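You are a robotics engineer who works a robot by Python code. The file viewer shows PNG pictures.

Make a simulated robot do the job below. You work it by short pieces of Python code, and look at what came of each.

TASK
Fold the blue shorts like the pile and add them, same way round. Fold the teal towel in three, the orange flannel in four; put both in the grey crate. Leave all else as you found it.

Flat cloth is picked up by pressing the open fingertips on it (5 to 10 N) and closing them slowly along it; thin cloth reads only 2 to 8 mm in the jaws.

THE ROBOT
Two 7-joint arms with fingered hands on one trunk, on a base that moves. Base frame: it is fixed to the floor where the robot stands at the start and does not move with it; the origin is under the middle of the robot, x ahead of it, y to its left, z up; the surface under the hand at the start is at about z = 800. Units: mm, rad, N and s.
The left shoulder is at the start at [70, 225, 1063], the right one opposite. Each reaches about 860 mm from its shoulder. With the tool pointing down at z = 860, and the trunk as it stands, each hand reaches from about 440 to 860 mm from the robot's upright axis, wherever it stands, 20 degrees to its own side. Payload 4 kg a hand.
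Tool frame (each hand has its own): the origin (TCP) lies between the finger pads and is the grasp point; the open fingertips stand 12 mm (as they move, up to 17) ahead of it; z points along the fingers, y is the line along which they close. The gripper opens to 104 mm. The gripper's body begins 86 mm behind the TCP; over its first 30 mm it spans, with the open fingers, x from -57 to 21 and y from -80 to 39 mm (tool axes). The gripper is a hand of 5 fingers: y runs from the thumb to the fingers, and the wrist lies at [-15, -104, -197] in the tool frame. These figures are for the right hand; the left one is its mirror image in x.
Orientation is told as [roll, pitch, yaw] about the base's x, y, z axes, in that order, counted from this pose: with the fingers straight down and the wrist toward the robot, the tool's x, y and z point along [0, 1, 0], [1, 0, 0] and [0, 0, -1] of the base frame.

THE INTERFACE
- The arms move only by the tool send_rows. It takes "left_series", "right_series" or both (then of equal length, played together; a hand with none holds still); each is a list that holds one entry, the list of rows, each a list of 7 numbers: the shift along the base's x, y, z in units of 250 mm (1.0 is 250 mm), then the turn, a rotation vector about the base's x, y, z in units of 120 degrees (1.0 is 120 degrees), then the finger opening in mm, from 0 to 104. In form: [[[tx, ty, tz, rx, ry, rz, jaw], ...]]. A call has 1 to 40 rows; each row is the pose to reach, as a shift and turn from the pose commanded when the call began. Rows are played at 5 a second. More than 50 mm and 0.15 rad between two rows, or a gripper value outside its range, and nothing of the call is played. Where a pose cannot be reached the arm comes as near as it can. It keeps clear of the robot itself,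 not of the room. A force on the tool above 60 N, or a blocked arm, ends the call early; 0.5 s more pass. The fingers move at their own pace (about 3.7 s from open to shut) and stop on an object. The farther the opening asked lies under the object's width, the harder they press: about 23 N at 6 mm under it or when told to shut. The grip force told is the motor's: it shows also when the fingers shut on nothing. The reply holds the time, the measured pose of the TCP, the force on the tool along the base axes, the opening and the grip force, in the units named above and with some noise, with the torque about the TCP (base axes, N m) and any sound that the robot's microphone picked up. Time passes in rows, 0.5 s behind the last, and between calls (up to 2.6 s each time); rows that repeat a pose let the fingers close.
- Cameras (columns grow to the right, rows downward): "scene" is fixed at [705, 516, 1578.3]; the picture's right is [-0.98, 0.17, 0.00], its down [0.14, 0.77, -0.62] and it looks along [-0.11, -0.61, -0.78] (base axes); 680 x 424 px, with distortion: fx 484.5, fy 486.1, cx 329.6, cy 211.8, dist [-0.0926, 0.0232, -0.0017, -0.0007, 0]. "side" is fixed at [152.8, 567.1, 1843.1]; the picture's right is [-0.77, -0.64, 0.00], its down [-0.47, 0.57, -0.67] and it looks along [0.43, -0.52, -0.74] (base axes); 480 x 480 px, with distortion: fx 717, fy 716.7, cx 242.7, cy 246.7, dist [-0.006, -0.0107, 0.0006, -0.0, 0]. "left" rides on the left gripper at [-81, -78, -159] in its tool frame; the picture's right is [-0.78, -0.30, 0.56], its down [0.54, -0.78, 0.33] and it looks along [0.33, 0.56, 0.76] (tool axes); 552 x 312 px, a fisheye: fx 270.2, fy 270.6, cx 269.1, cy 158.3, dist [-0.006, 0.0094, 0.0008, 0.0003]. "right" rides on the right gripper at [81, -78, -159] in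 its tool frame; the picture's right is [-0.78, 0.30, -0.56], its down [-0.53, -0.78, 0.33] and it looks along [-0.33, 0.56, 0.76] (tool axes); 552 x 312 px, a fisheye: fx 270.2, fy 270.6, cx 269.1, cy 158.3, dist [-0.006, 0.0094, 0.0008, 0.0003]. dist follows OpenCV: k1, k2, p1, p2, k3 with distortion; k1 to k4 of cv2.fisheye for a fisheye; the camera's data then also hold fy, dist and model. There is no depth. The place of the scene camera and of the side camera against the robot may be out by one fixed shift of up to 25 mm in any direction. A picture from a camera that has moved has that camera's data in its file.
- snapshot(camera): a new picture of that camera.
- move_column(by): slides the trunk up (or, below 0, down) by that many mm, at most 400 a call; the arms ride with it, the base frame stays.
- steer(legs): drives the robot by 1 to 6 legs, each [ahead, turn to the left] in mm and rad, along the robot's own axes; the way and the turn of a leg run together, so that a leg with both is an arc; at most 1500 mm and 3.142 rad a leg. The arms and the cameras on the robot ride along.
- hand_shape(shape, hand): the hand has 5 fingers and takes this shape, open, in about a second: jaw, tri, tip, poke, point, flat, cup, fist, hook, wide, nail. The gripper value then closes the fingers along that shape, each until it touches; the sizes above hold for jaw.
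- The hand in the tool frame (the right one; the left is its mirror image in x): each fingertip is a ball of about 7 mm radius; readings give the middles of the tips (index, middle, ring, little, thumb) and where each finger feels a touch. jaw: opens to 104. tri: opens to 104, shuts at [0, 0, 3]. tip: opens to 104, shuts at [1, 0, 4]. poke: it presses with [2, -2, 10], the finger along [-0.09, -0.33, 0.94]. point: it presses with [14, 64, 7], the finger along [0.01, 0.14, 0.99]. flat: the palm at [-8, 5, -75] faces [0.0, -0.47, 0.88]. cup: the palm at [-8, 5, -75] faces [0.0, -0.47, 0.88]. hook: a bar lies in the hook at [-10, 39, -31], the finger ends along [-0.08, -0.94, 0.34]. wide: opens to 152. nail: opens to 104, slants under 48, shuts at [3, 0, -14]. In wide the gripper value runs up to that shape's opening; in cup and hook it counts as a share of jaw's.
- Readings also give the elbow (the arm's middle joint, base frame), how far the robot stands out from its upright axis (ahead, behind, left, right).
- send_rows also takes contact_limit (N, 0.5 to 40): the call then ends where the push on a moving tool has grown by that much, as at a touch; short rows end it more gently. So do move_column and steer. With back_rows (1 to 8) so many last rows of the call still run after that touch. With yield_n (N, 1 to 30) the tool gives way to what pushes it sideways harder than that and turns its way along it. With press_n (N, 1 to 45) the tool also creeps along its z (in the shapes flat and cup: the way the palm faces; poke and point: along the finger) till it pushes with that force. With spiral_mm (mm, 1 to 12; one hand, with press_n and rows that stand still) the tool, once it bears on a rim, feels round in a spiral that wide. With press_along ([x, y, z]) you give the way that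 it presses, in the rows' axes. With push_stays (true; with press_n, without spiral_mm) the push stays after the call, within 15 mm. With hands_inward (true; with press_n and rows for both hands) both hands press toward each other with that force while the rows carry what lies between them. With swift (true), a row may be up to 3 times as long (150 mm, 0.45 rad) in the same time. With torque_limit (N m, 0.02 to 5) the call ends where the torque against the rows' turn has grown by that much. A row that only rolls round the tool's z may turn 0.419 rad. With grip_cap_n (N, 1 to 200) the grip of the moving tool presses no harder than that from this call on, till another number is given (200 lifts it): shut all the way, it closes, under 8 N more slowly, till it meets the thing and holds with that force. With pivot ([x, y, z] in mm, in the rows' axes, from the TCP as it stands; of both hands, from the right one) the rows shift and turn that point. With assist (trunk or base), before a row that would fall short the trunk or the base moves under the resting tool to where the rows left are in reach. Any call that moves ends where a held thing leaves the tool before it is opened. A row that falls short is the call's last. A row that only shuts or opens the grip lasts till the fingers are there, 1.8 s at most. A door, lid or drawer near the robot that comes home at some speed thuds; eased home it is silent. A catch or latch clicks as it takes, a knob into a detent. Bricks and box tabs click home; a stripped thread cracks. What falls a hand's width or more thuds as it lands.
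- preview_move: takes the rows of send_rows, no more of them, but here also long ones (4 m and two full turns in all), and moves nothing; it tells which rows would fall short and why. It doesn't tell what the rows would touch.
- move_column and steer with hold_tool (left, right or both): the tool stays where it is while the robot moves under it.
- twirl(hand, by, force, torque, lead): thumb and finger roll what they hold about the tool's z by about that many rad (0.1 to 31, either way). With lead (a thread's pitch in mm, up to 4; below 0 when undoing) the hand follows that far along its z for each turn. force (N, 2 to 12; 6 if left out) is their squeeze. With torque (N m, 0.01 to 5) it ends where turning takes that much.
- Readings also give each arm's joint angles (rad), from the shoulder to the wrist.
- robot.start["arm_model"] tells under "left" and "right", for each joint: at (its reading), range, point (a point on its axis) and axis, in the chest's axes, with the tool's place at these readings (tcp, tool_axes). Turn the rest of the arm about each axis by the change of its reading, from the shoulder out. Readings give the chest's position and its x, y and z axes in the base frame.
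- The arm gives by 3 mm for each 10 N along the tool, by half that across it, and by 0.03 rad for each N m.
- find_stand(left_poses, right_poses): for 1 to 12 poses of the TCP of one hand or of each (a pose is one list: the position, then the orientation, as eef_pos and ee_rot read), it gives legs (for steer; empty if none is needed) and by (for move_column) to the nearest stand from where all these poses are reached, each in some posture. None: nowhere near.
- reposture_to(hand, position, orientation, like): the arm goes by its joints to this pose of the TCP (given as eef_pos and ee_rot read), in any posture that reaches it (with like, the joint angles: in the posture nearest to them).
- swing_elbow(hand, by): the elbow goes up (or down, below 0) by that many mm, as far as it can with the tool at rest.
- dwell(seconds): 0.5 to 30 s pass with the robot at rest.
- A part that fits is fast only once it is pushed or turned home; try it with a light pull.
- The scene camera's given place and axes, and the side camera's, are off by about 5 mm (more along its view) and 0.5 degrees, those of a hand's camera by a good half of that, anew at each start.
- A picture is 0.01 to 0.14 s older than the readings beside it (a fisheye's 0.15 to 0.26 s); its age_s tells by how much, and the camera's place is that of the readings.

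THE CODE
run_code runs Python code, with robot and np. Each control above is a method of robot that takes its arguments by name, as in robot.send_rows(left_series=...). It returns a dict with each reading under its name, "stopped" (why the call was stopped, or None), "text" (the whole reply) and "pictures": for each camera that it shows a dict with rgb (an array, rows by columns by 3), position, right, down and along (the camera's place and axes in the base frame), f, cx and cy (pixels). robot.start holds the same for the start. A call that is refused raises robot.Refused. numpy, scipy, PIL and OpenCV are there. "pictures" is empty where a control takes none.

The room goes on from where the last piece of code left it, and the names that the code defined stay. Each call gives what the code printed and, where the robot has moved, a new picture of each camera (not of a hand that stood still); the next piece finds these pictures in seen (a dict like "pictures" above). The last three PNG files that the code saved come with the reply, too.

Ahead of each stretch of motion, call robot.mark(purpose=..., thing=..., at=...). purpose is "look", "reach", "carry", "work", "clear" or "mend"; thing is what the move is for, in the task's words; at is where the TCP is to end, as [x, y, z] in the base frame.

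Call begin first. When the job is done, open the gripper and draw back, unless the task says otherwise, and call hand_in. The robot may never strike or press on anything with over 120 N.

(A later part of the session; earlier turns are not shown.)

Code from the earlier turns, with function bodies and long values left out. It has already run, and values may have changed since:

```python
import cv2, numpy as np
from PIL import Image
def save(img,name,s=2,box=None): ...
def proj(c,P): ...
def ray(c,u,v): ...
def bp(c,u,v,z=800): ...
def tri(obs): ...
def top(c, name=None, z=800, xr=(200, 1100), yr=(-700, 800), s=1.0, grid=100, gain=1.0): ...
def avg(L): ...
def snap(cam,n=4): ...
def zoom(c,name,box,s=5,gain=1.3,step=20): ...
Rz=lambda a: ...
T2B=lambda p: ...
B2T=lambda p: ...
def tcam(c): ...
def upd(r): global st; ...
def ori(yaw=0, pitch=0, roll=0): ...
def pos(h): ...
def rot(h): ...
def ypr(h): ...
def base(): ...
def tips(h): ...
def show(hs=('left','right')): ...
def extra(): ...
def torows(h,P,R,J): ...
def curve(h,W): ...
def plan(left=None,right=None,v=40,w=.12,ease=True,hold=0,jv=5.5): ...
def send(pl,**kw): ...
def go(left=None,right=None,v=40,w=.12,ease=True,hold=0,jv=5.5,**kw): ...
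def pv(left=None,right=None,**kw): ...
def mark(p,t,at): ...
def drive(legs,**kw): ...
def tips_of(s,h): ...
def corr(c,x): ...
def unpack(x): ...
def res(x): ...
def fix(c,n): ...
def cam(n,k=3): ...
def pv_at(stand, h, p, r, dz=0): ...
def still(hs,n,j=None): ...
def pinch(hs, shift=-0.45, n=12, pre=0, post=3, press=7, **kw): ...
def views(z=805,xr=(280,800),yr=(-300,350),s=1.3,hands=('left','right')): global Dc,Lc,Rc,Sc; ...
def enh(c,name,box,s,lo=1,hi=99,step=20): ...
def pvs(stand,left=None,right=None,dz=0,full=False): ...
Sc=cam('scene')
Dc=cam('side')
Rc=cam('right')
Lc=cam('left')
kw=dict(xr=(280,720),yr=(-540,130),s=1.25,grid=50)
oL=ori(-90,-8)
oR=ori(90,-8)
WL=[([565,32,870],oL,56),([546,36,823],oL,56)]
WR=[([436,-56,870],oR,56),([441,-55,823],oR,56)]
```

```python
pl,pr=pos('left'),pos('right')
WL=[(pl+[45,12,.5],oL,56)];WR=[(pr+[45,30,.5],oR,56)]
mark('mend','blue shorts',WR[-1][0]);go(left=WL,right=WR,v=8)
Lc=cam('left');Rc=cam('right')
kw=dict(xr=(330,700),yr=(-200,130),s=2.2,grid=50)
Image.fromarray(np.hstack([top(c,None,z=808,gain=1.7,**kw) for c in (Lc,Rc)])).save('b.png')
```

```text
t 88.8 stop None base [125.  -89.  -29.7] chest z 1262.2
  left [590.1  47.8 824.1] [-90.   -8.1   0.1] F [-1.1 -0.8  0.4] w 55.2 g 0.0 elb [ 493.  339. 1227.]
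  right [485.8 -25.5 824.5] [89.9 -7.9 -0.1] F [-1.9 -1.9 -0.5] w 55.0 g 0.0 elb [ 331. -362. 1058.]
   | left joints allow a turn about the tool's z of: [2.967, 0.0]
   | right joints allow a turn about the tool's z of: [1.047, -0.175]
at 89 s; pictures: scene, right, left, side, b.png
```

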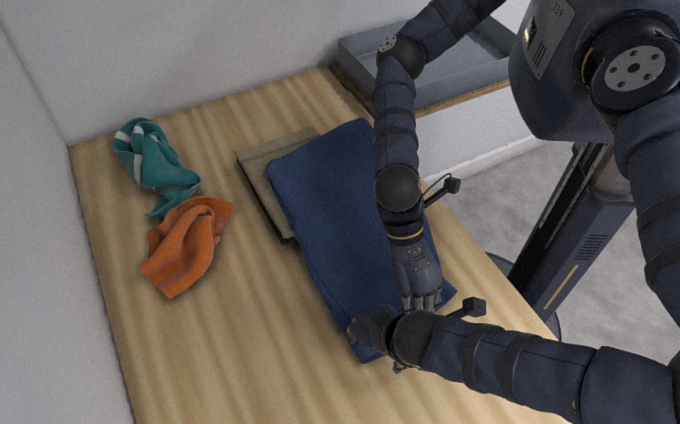

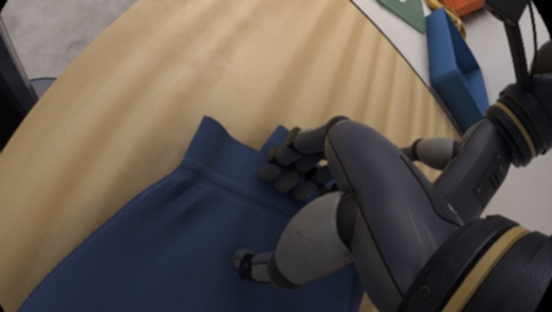

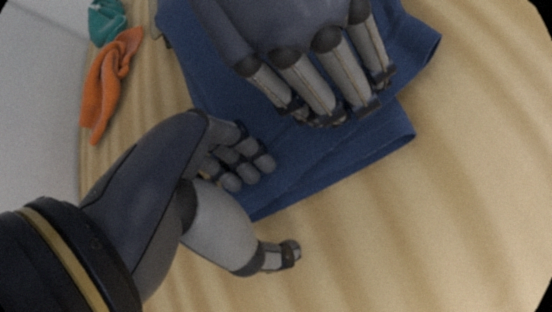

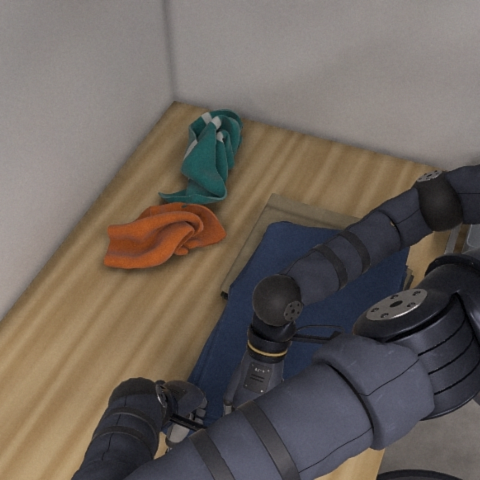

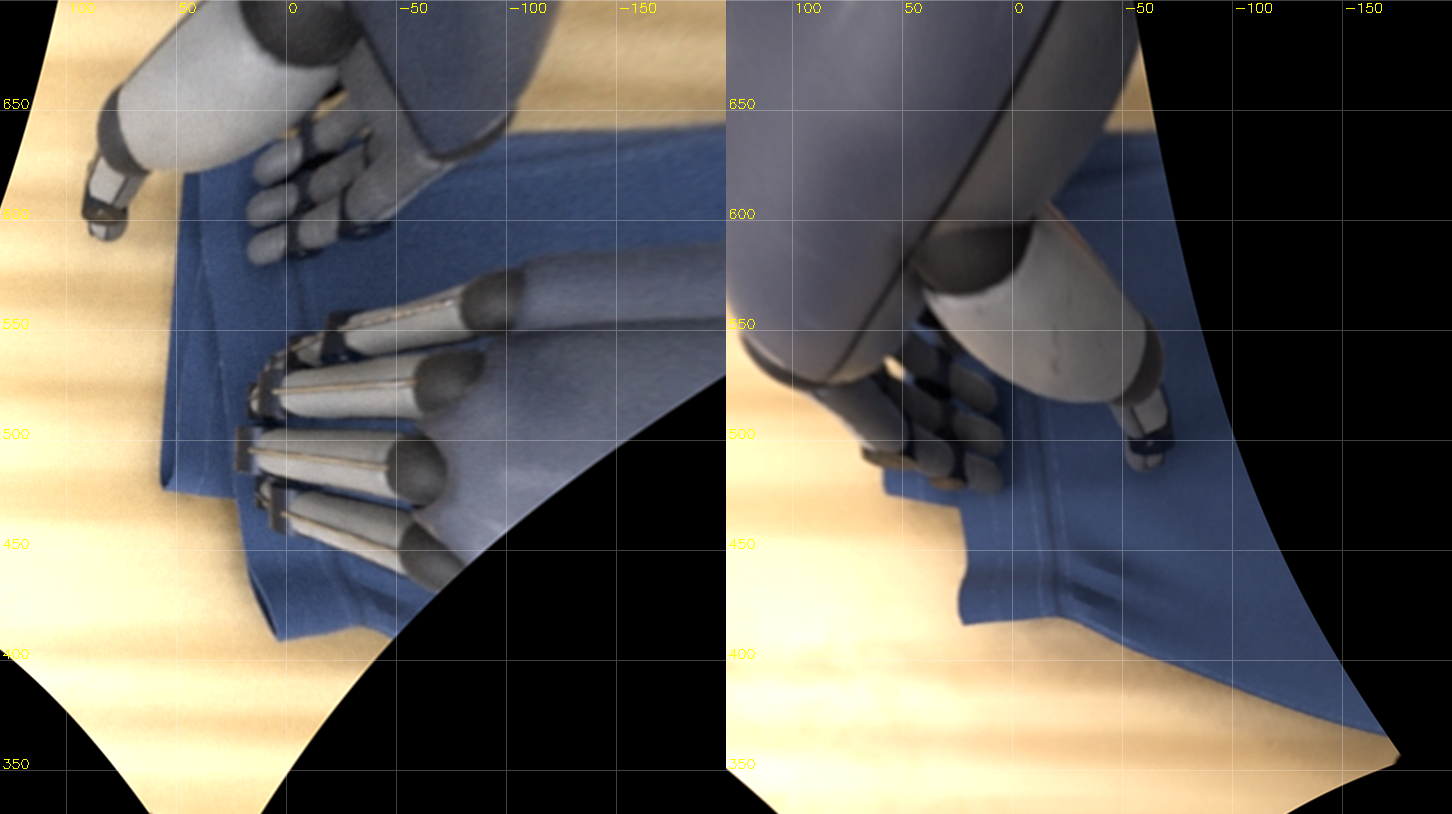

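```python
oR2=ori(86,-9)
WR=[([487,-20,838],oR2,50),([488,8,838],oR2,44),([488,15,823],oR2,40)]
pv(right=WR,v=15)
mark('mend','blue shorts',WR[-1][0]);go(right=WR,v=15)
send(still(('right',),4),press_n=8,push_stays=True);show();print(tips('right').round(0).tolist())
```

```text
7 rows: right hand would fall short: row 5, 6, 7 (row 5: the arm would meet the robot's body; short by 9.0 mm and 0.0 rad; the last pose is in reach with the trunk moved by -100.0 mm; with assist the robot looks for a place from which the rows are in reach)
right fingertips at the last pose, as now bent (base frame): [[448.0, 189.0, 813.0], [465.0, 193.0, 813.0], [481.0, 197.0, 817.0], [495.0, 204.0, 829.0], [470.0, 122.0, 825.0]]
t 90.6 stop None base [125.  -89.  -29.7] chest z 1262.7
  right [487.9   1.3 837.5] [86.1 -8.8  0.2] F [ 0.5 -0.8 -0.2] w 43.8 g 0.1 elb [ 348. -343. 1078.]
   | right hand out of reach, approached as far as the arm can: row 5 (row 5: the arm would meet the robot's body; short by 9.0 mm and 0.0 rad)
   | right joints allow a turn about the tool's z of: [0.698, 0.0]
t 91.8 stop None base [125.  -89.  -29.7] chest z 1262.7
  left [590.2  48.  823.9] [-90.   -8.1   0.1] F [-0.5  0.1  1.8] w 55.7 g 0.1 elb [ 493.  339. 1228.]
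  right [ 4.876e+02 -7.000e-01  8.267e+02] [86.1 -8.8  0.2] F [-1.2  0.1  0.4] w 41.4 g 0.0 elb [ 345. -343. 1074.]
[[483.0, 26.0, 818.0], [500.0, 25.0, 820.0], [516.0, 25.0, 822.0], [531.0, 28.0, 834.0], [486.0, -29.0, 828.0]]
at 92 s; pictures: scene, right, side
```

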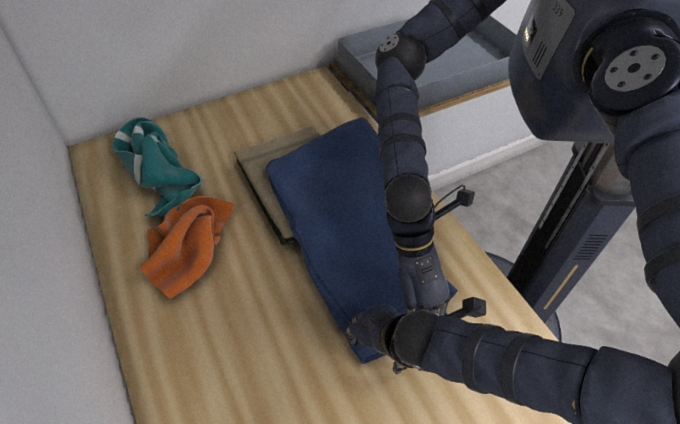

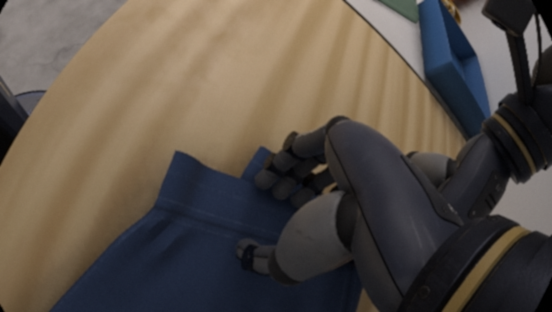

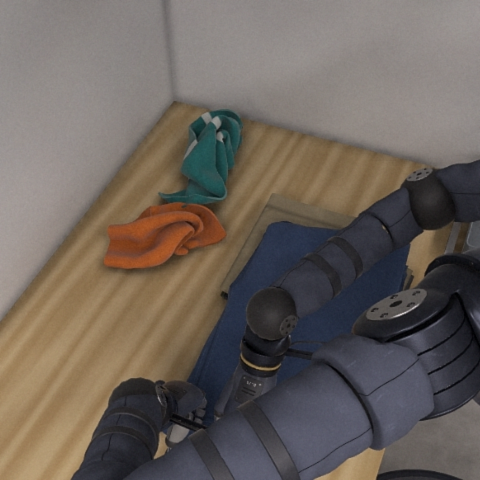

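```python
def ok(left=None,right=None,**kw):
    t=robot.preview_move(**plan(left,right,**kw))['text'];good='every row is in reach' in t
    if not good: print('NOT OK:','|'.join(l for l in t.split('\n') if 'fingertips' not in l))
    return good
_go=go
def go(left=None,right=None,v=40,w=.12,ease=True,hold=0,jv=5.5,**kw):
    if not ok(left,right,v=v,w=w,ease=ease,hold=hold,jv=jv): raise RuntimeError('out of reach')
    return _go(left,right,v,w,ease,hold,jv,**kw)
mark('mend','blue shorts',(488,15,822))
drive([[0,0.24]],hold_tool='both')
go(right=[([488,8,831],oR2,41),([488,16,823],oR2,41)],v=10)
send(still(('right',),5),press_n=8,push_stays=True);show();print(tips('right').round(0).tolist())
```

```text
t 95.0 stop None base [125.3 -83.2 -16.4] chest z 1263.3
  left [590.4  46.4 823.6] [-90.1  -8.2  -0.2] F [0.8 2.  0.1] w 55.9 g 0.0 elb [ 459.  355. 1175.]
  right [488.   -2.1 820.9] [86.1 -8.9  0.3] F [-0.7  0.2  1.3] w 41.4 g 0.0 elb [ 393. -366. 1067.]
   | right_still pressing with: 8
t 96.4 stop None base [125.3 -83.2 -16.4] chest z 1263.3
  right [487.7  15.4 820.2] [86.  -9.1 -0.2] F [ 0.3 -0.4  0.5] w 41.1 g 0.0 elb [ 394. -349. 1066.]
   | right joints allow a turn about the tool's z of: [1.222, -0.698]
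t 97.9 stop None base [125.3 -83.2 -16.4] chest z 1263.3
  left [590.   46.1 823.7] [-90.   -8.3  -0.2] F [ 1.   1.8 -0.1] w 55.2 g 0.0 elb [ 459.  355. 1175.]
  right [487.7  15.8 817.6] [86.1 -8.5 -0.3] F [-1.2 -0.5  7.8] w 40.0 g 0.1 elb [ 393. -349. 1064.]
[[484.0, 41.0, 808.0], [501.0, 40.0, 809.0], [516.0, 42.0, 813.0], [531.0, 44.0, 826.0], [486.0, -13.0, 819.0]]
at 98 s; pictures: scene, right, side
```

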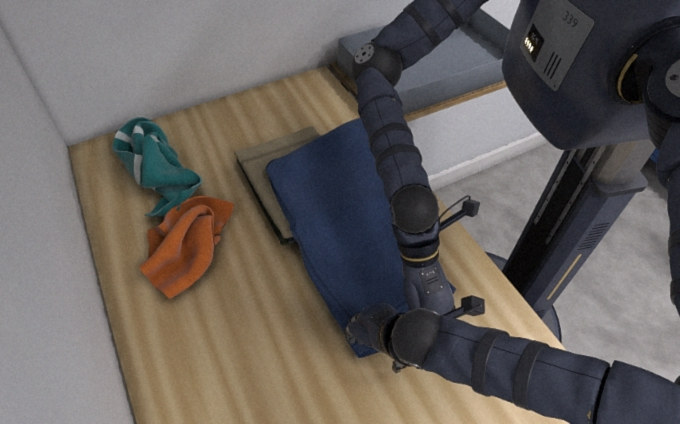

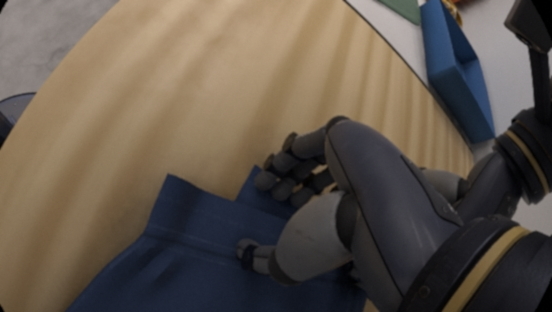

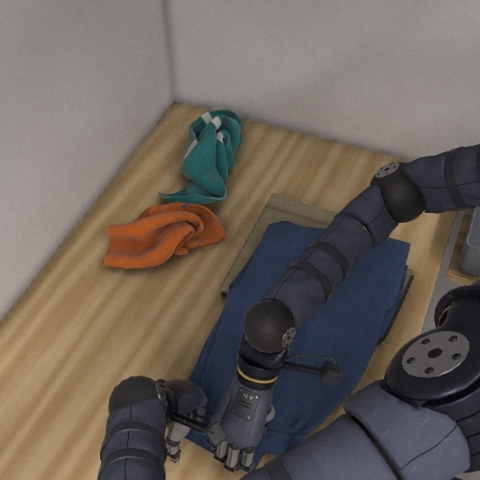

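```python
pl=pos('left')
WL=[(pl+[8,1,-1],oL,56),(pl+[52,9,-1],oL,56)]
mark('mend','blue shorts',WL[-1][0]);go(left=WL,v=8)
Lc=cam('left');Rc=cam('right')
kw=dict(xr=(330,720),yr=(-200,130),s=2.2,grid=50)
Image.fromarray(np.hstack([top(c,None,z=808,gain=1.7,**kw) for c in (Lc,Rc)])).save('b.png')
```

```text
t 100.2 stop None base [125.3 -83.2 -16.4] chest z 1263.3
  left [642.3  54.5 822.7] [-90.   -8.    0.2] F [-1.3  0.3  1.5] w 55.4 g 0.1 elb [ 472.  341. 1167.]
   | right_still pressing with: 8
   | left joints allow a turn about the tool's z of: [2.618, -1.745]
at 100 s; pictures: scene, left, side, b.png
```

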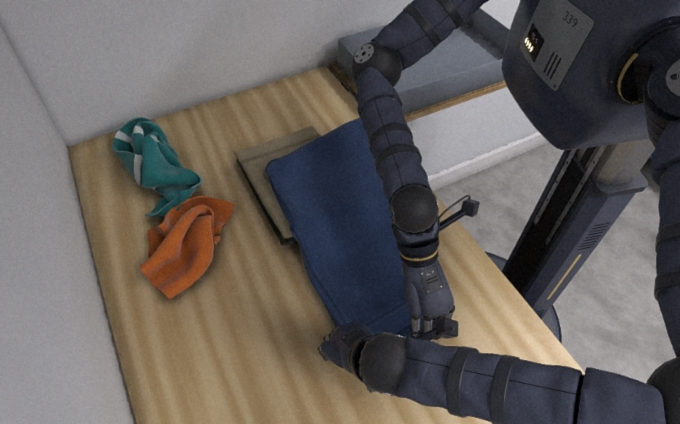

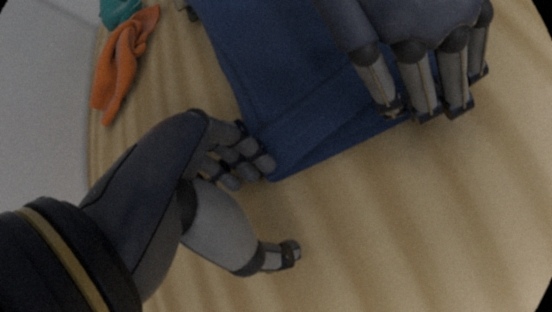

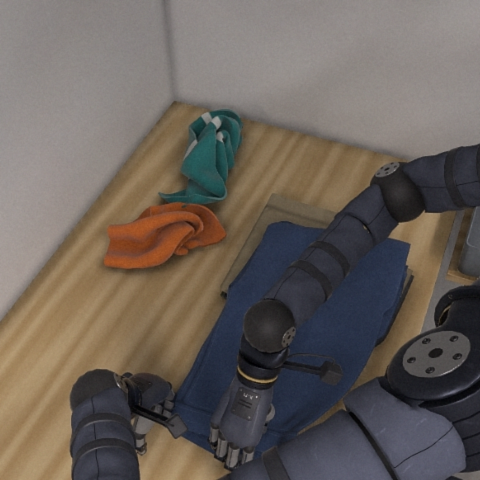

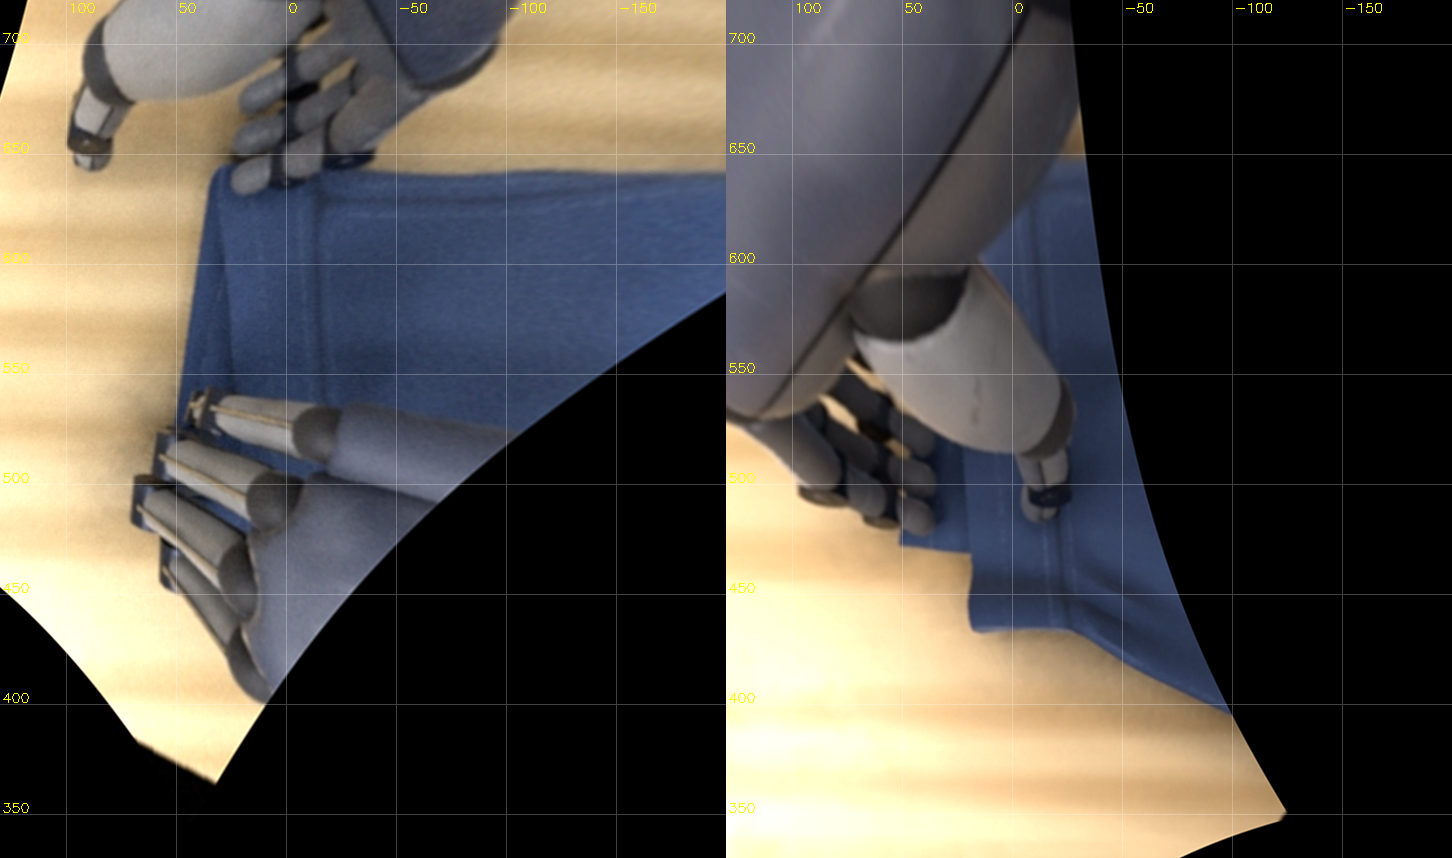

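```python
WL=[([640,50,845],oL,56),([598,40,845],oL,56),([588,38,821],oL,56)]
mark('mend','blue shorts',WL[-1][0]);go(left=WL,v=20)
pl=pos('left')
go(left=[(pl+[55,8,-0.5],oL,56)],v=8)
Lc=cam('left');Rc=cam('right')
Image.fromarray(np.hstack([top(c,None,z=808,gain=1.7,**kw) for c in (Lc,Rc)])).save('b.png')
```

```text
t 102.1 stop None base [125.3 -83.2 -16.4] chest z 1264.2
  left [587.6  38.2 822.7] [-90.   -7.7  -0.1] F [0.7 0.2 2.6] w 55.0 g 0.0 elb [ 460.  353. 1173.]
   | right_still pressing with: 8
   | left joints allow a turn about the tool's z of: [2.967, -1.396]
t 104.5 stop None base [125.3 -83.2 -16.4] chest z 1264.2
  left [641.1  45.4 821.9] [-90.3  -7.8  -0.2] F [-1.4 -1.9  5. ] w 55.7 g 0.0 elb [ 476.  336. 1165.]
   | right_still pressing with: 8
   | left joints allow a turn about the tool's z of: [2.618, -1.571]
at 104 s; pictures: scene, left, side, b.png
```

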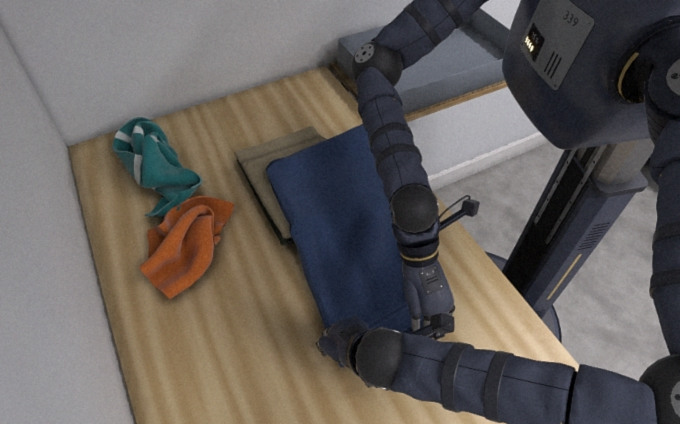

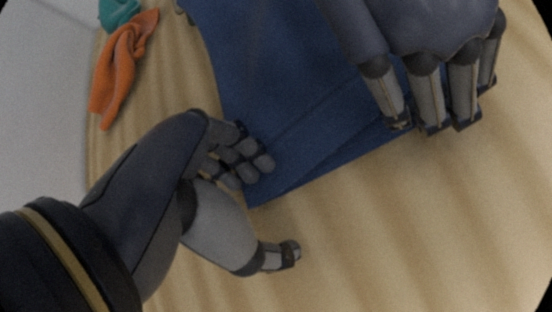

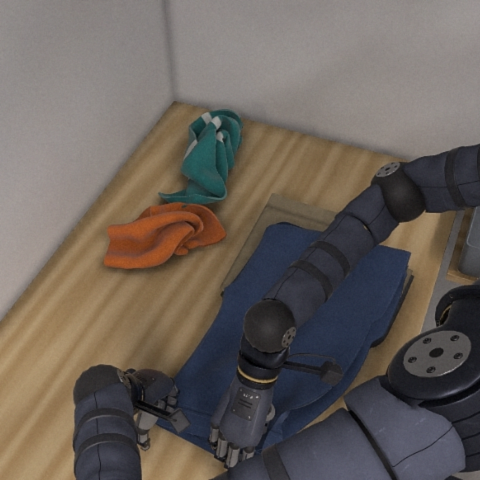

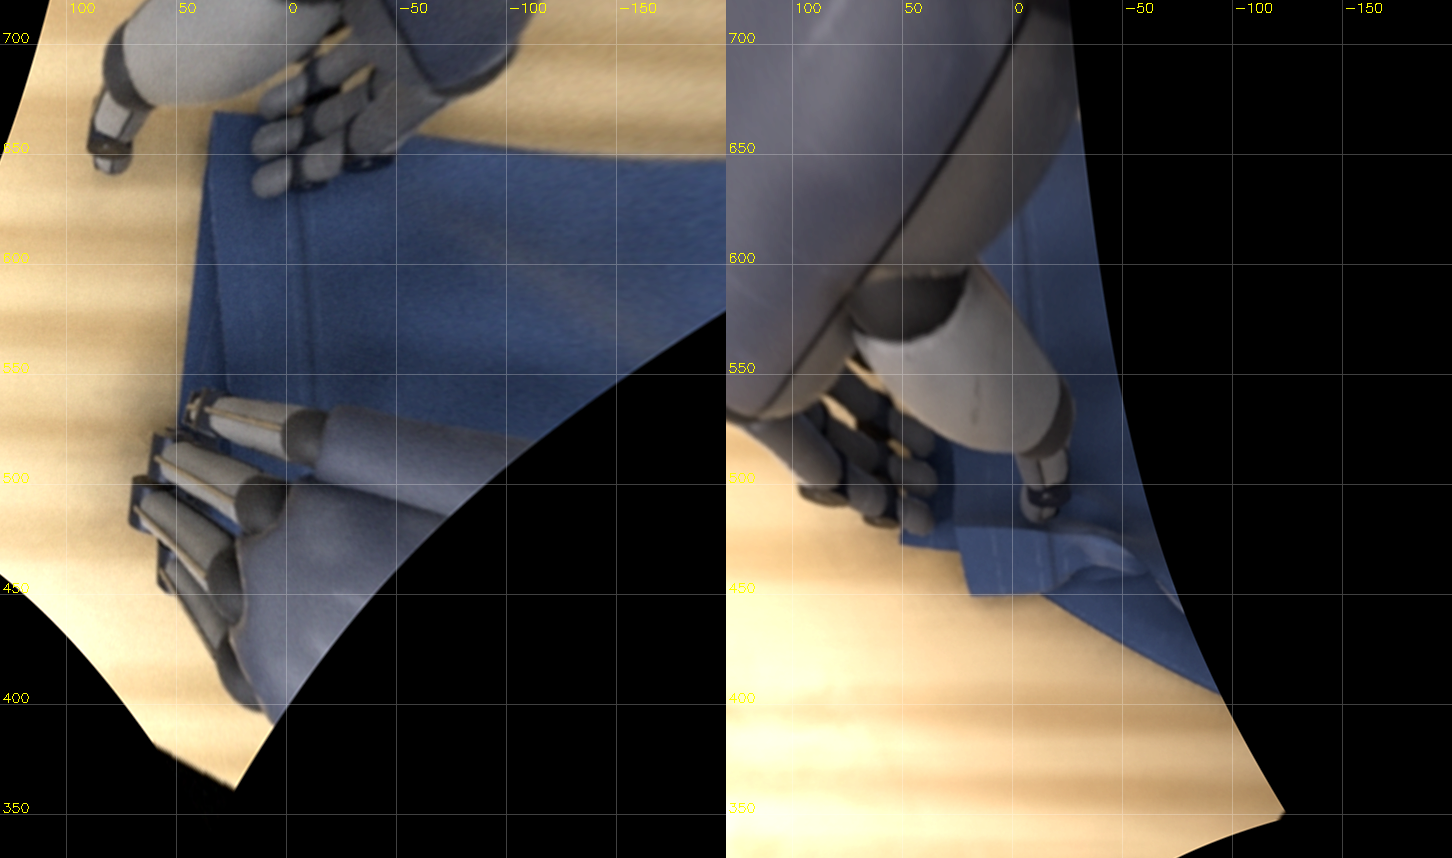

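```python
pl,pr=pos('left'),pos('right')
WR=[(pr+[0,0,6],oR2,41),(pr+[-26,0,6],oR2,41),(pr+[-15,0,45],ori(86,0),50)]
WL=[(pl+[0,0,14],oL,56),(pl+[-2,-8,30],ori(-92,-3),52),([634,15,860],ori(-94,0),50)]
mark('reach','blue shorts',WR[-1][0]);go(left=WL,right=WR,v=15)
Lseq=[([632,12,815],ori(-94)),([630,-45,940],ori(-92,-5)),([624,-225,1040],ori(-90,-12)),([618,-405,935],ori(-90,-20)),([618,-433,888],ori(-90,-25)),([618,-500,880],ori(-90,0))]
Rseq=[([498,28,815],ori(86)),([495,-35,940],ori(88,5)),([490,-225,1040],ori(90,12)),([484,-405,935],ori(90,20)),([484,-433,888],ori(90,25)),([484,-500,880],ori(90,0))]
for s,dz in [((125,-83,-16.4),0),((125,-83,-16.4),-120),((125,-83,-24),-120),((125,-83,-30),-100)]:
    pvs(s,left=Lseq,dz=dz);pvs(s,right=Rseq,dz=dz)
Lc=cam('left');Rc=cam('right')
Image.fromarray(np.hstack([top(c,None,z=808,gain=1.7,**kw) for c in (Lc,Rc)])).save('b.png')
```

```text
t 106.5 stop None base [125.3 -83.2 -16.4] chest z 1263.2
  left [636.3  16.4 859.2] [-93.9  -0.3  -0.1] F [0.7 0.7 0.2] w 50.4 g 0.1 elb [ 472.  341. 1168.]
  right [473.2  14.2 858. ] [85.6 -0.7  0.2] F [-0.9 -0.1 -1.3] w 49.7 g 0.2 elb [ 376. -382. 1050.]
   | left joints allow a turn about the tool's z of: [2.618, -0.349]
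   | right joints allow a turn about the tool's z of: [1.222, -1.047]
(125, -83, -16.4) 0 left hand would fall short: row 5, 6 (row 5: the arm would meet the robot's body; short by 49.0 mm and 0.087 rad; no clear posture reaches the last pose from here; it does with the base 100.0 mm ahead and 0.0 to the left; with assist the robot looks for a place from which the rows are in reach)
(125, -83, -16.4) 0 every row is in reach
(125, -83, -16.4) -120 left hand would fall short: row 5, 6 (row 5: the arm would meet the robot's body; short by 36.0 mm and 0.07 rad; no clear posture reaches the last pose from here; it does with the base 100.0 mm ahead and 0.0 to the left; it does with the tool turned by [-0.122, -0.227, 0.0] rad about the base axes; with assist the robot looks fo
(125, -83, -16.4) -120 every row is in reach
(125, -83, -24) -120 every row is in reach
(125, -83, -24) -120 every row is in reach
(125, -83, -30) -100 every row is in reach
(125, -83, -30) -100 every row is in reach
at 107 s; pictures: scene, right, left, side, b.png
```

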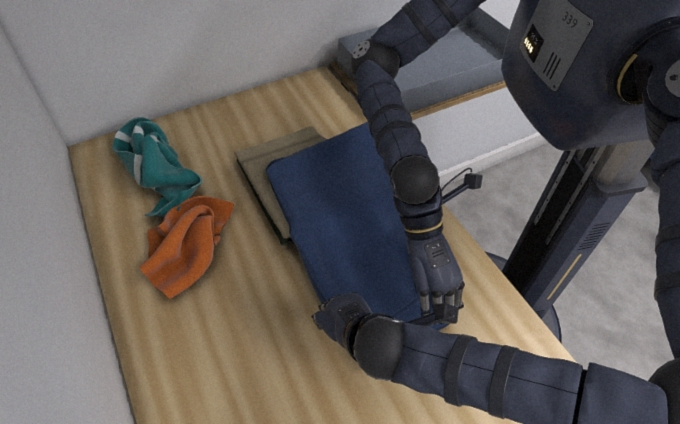

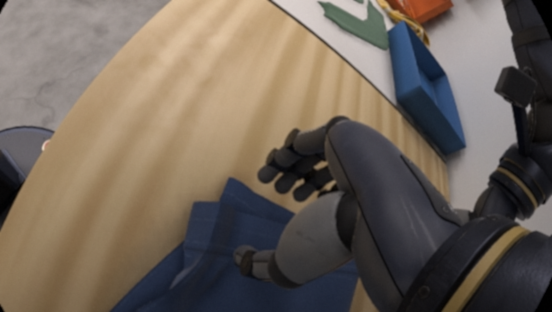

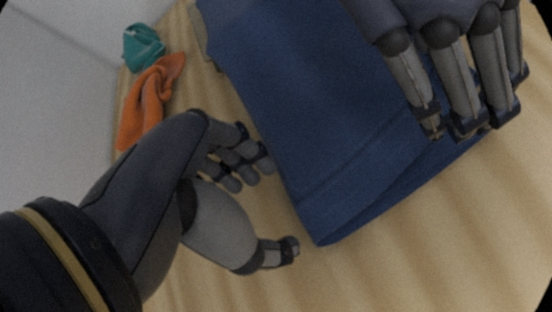

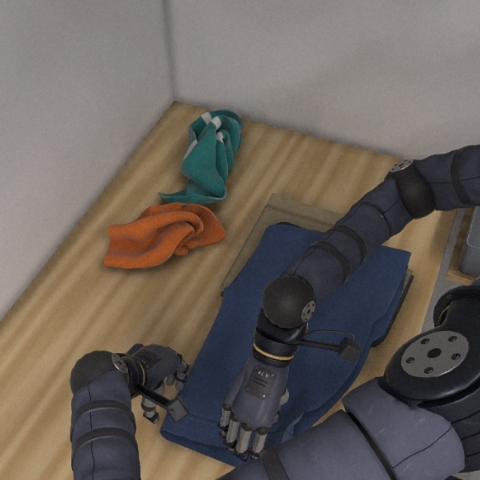

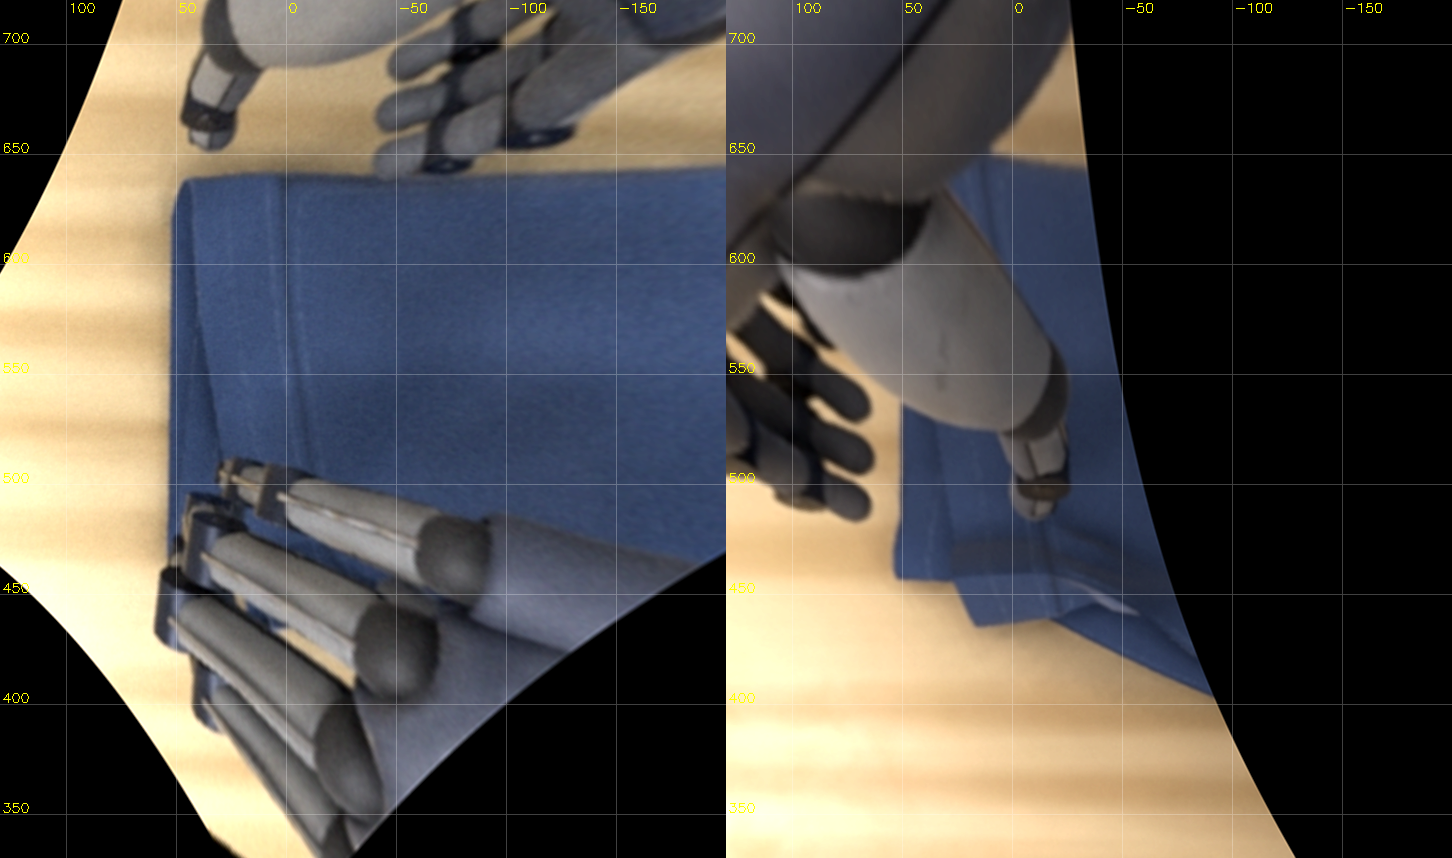

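```python
mark('reach','blue shorts',(480,30,818))
upd(robot.move_column(by=-110,hold_tool='both'));drive([[0,-0.16]],hold_tool='both')
WL=[([610,29,838],ori(-90,-2),52),([605,30,819],ori(-90,-3),52)]
WR=[([479,27,838],ori(90,-1),52),([481,29,819],ori(90,-1.5),52)]
go(left=WL,right=WR,v=15,hold=1)
print(tips('left').round(0).tolist(),tips('right').round(0).tolist())
Lc=cam('left');Rc=cam('right')
Image.fromarray(np.hstack([top(c,None,z=806,gain=1.7,**kw) for c in (Lc,Rc)])).save('b.png')
```

```text
t 111.0 stop None base [127.6 -85.  -25.7] chest z 1152.9
  left [636.   15.6 858.7] [-93.9  -0.2   0.1] F [-0.1  0.2 -0.6] w 50.4 g 0.0 elb [ 473.  357. 1130.]
  right [472.5  14.  857.6] [85.6 -0.6  0.3] F [-0.5 -0.7 -0.4] w 49.7 g 0.1 elb [ 374. -374.  989.]
t 112.6 stop None base [127.6 -85.  -25.5] chest z 1153.1
  left [604.7  29.6 819.5] [-90.1  -3.   -0.2] F [0.5 0.2 3.4] w 51.0 g 0.0 elb [ 461.  366. 1133.]
  right [481.1  29.2 819.1] [89.8 -1.6  0.3] F [0.3 1.4 2.2] w 51.5 g 0.1 elb [ 386. -359. 1006.]
   | left joints allow a turn about the tool's z of: [2.967, -1.571]
   | right joints allow a turn about the tool's z of: [1.047, -0.349]
[[599.0, -2.0, 815.0], [615.0, -2.0, 814.0], [632.0, -4.0, 817.0], [647.0, -6.0, 830.0], [604.0, 64.0, 818.0]] [[475.0, 62.0, 815.0], [492.0, 63.0, 814.0], [509.0, 63.0, 817.0], [524.0, 65.0, 830.0], [481.0, -4.0, 816.0]]
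at 113 s; pictures: scene, right, left, side, b.png
```

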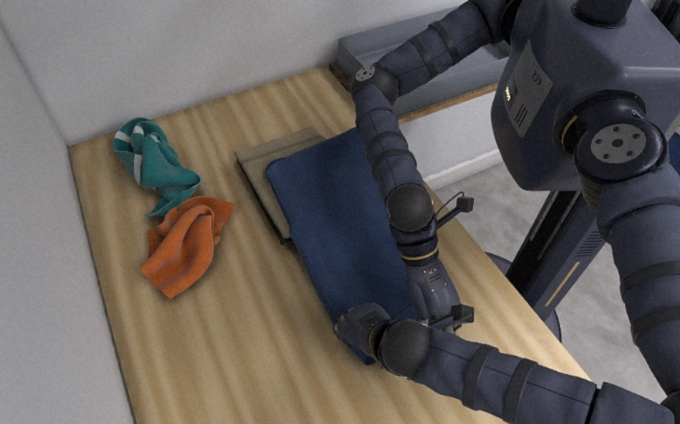

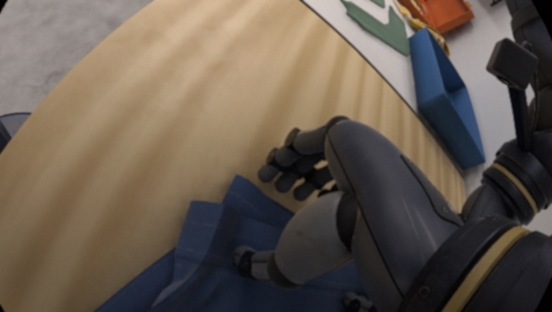

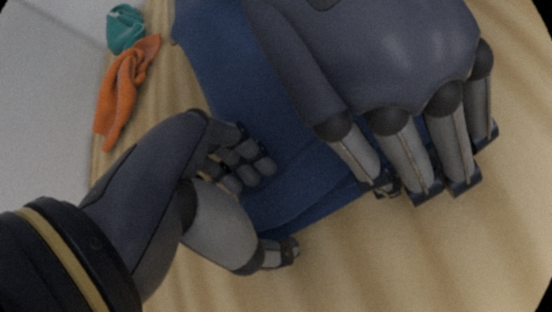

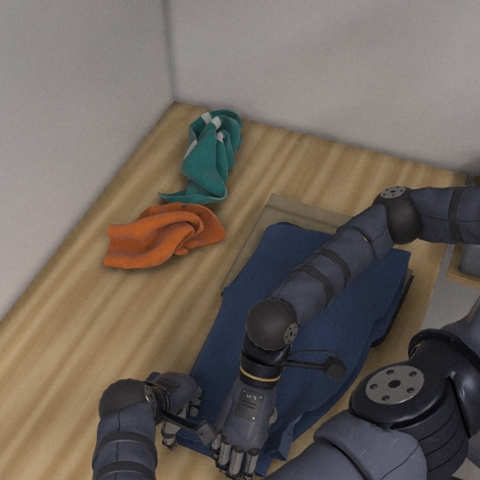

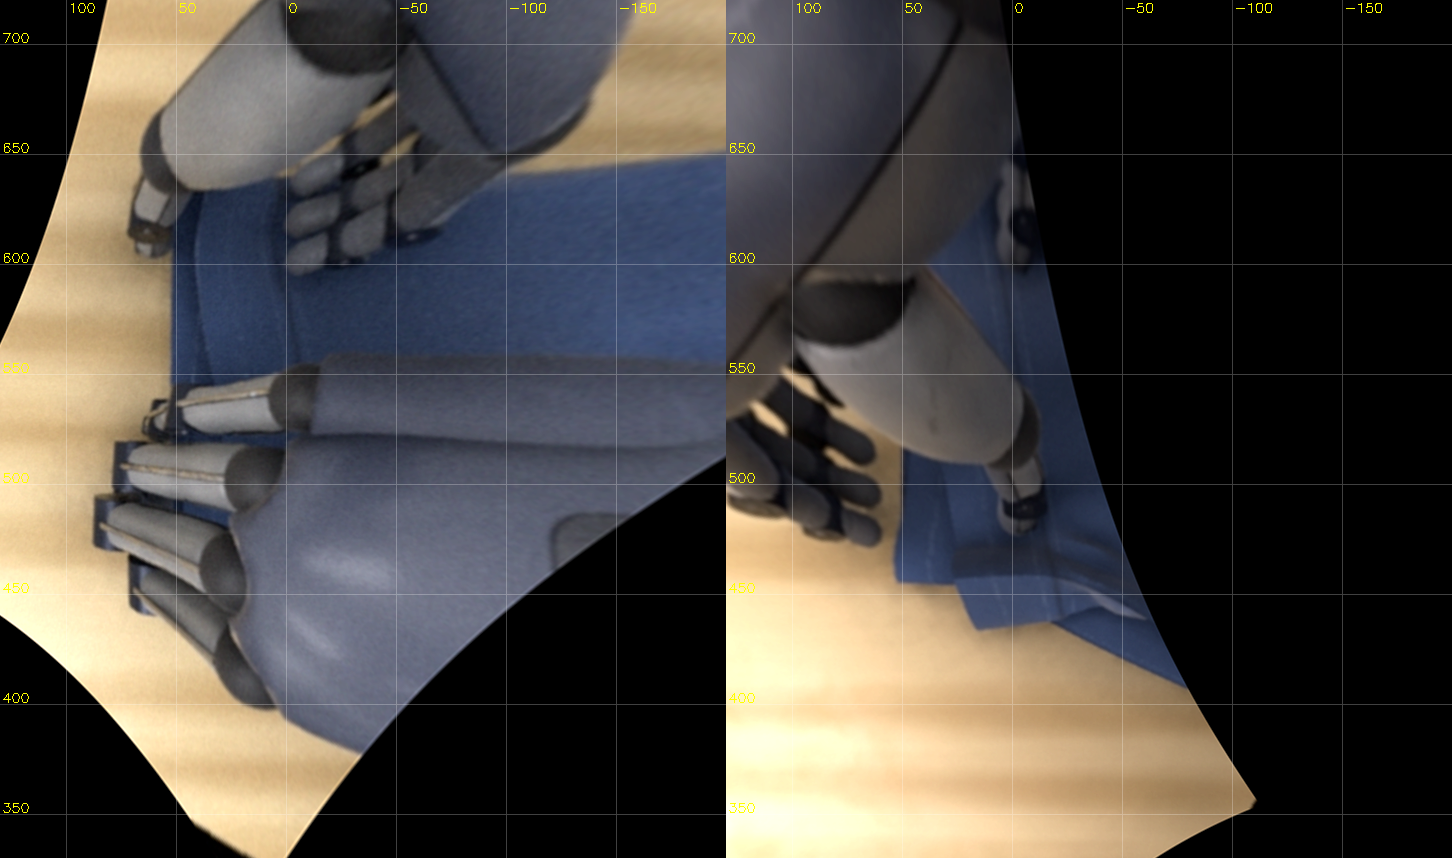

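```python
go(left=[([605,29.5,815],ori(-90,4),52)],right=[([481,29,816],ori(90,-5.5),52)],v=10)
pinch(('left','right'),shift={'left':.42,'right':-.42},n=13,pre=4,press=9)
Lc=cam('left');Rc=cam('right')
zoom(Lc,'a.png',(150,50,450,312),4,1.8,50);zoom(Rc,'b.png',(130,50,430,312),4,1.8,50);
```

```text
t 113.8 stop None base [127.6 -85.  -25.5] chest z 1153.1
  left [605.   30.3 815.1] [-90.1   4.   -0. ] F [-0.1 -0.2  3.7] w 51.3 g 0.0 elb [ 452.  372. 1138.]
  right [480.2  29.  816.1] [90.3 -5.1 -0.2] F [ 0.4 -0.   1.5] w 51.5 g 0.0 elb [ 391. -351. 1013.]
   | left joints allow a turn about the tool's z of: [2.967, -0.175]
   | right joints allow a turn about the tool's z of: [1.047, -0.349]
t 118.1 stop None base [127.5 -85.  -25.5] chest z 1153.1
  left [603.4   8.1 815.1] [-90.1   4.4   0.2] F [-2.2  2.8  9.4] w 11.2 g 22.8 elb [ 463.  365. 1128.]
  right [479.7   9.1 813.4] [90.3 -5.1 -0.7] F [1.1 3.7 7.8] w 11.7 g 23.2 elb [ 387. -369. 1011.]
   | left_mean force: [-2.69, 2.07, 9.26]
   | right_mean force: [-0.04, 4.18, 8.02]
   | left joints allow a turn about the tool's z of: [2.967, -0.175]
   | right joints allow a turn about the tool's z of: [1.222, -0.524]
left [[598.0, -5.0, 812.0], [615.0, -5.0, 814.0], [630.0, 0.0, 816.0], [645.0, -1.0, 829.0], [602.0, 10.0, 816.0]]
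right [[474.0, 21.0, 809.0], [490.0, 23.0, 810.0], [506.0, 18.0, 814.0], [523.0, 21.0, 825.0], [480.0, 6.0, 814.0]]
at 118 s; pictures: scene, right, left, side, a.png, b.png
```

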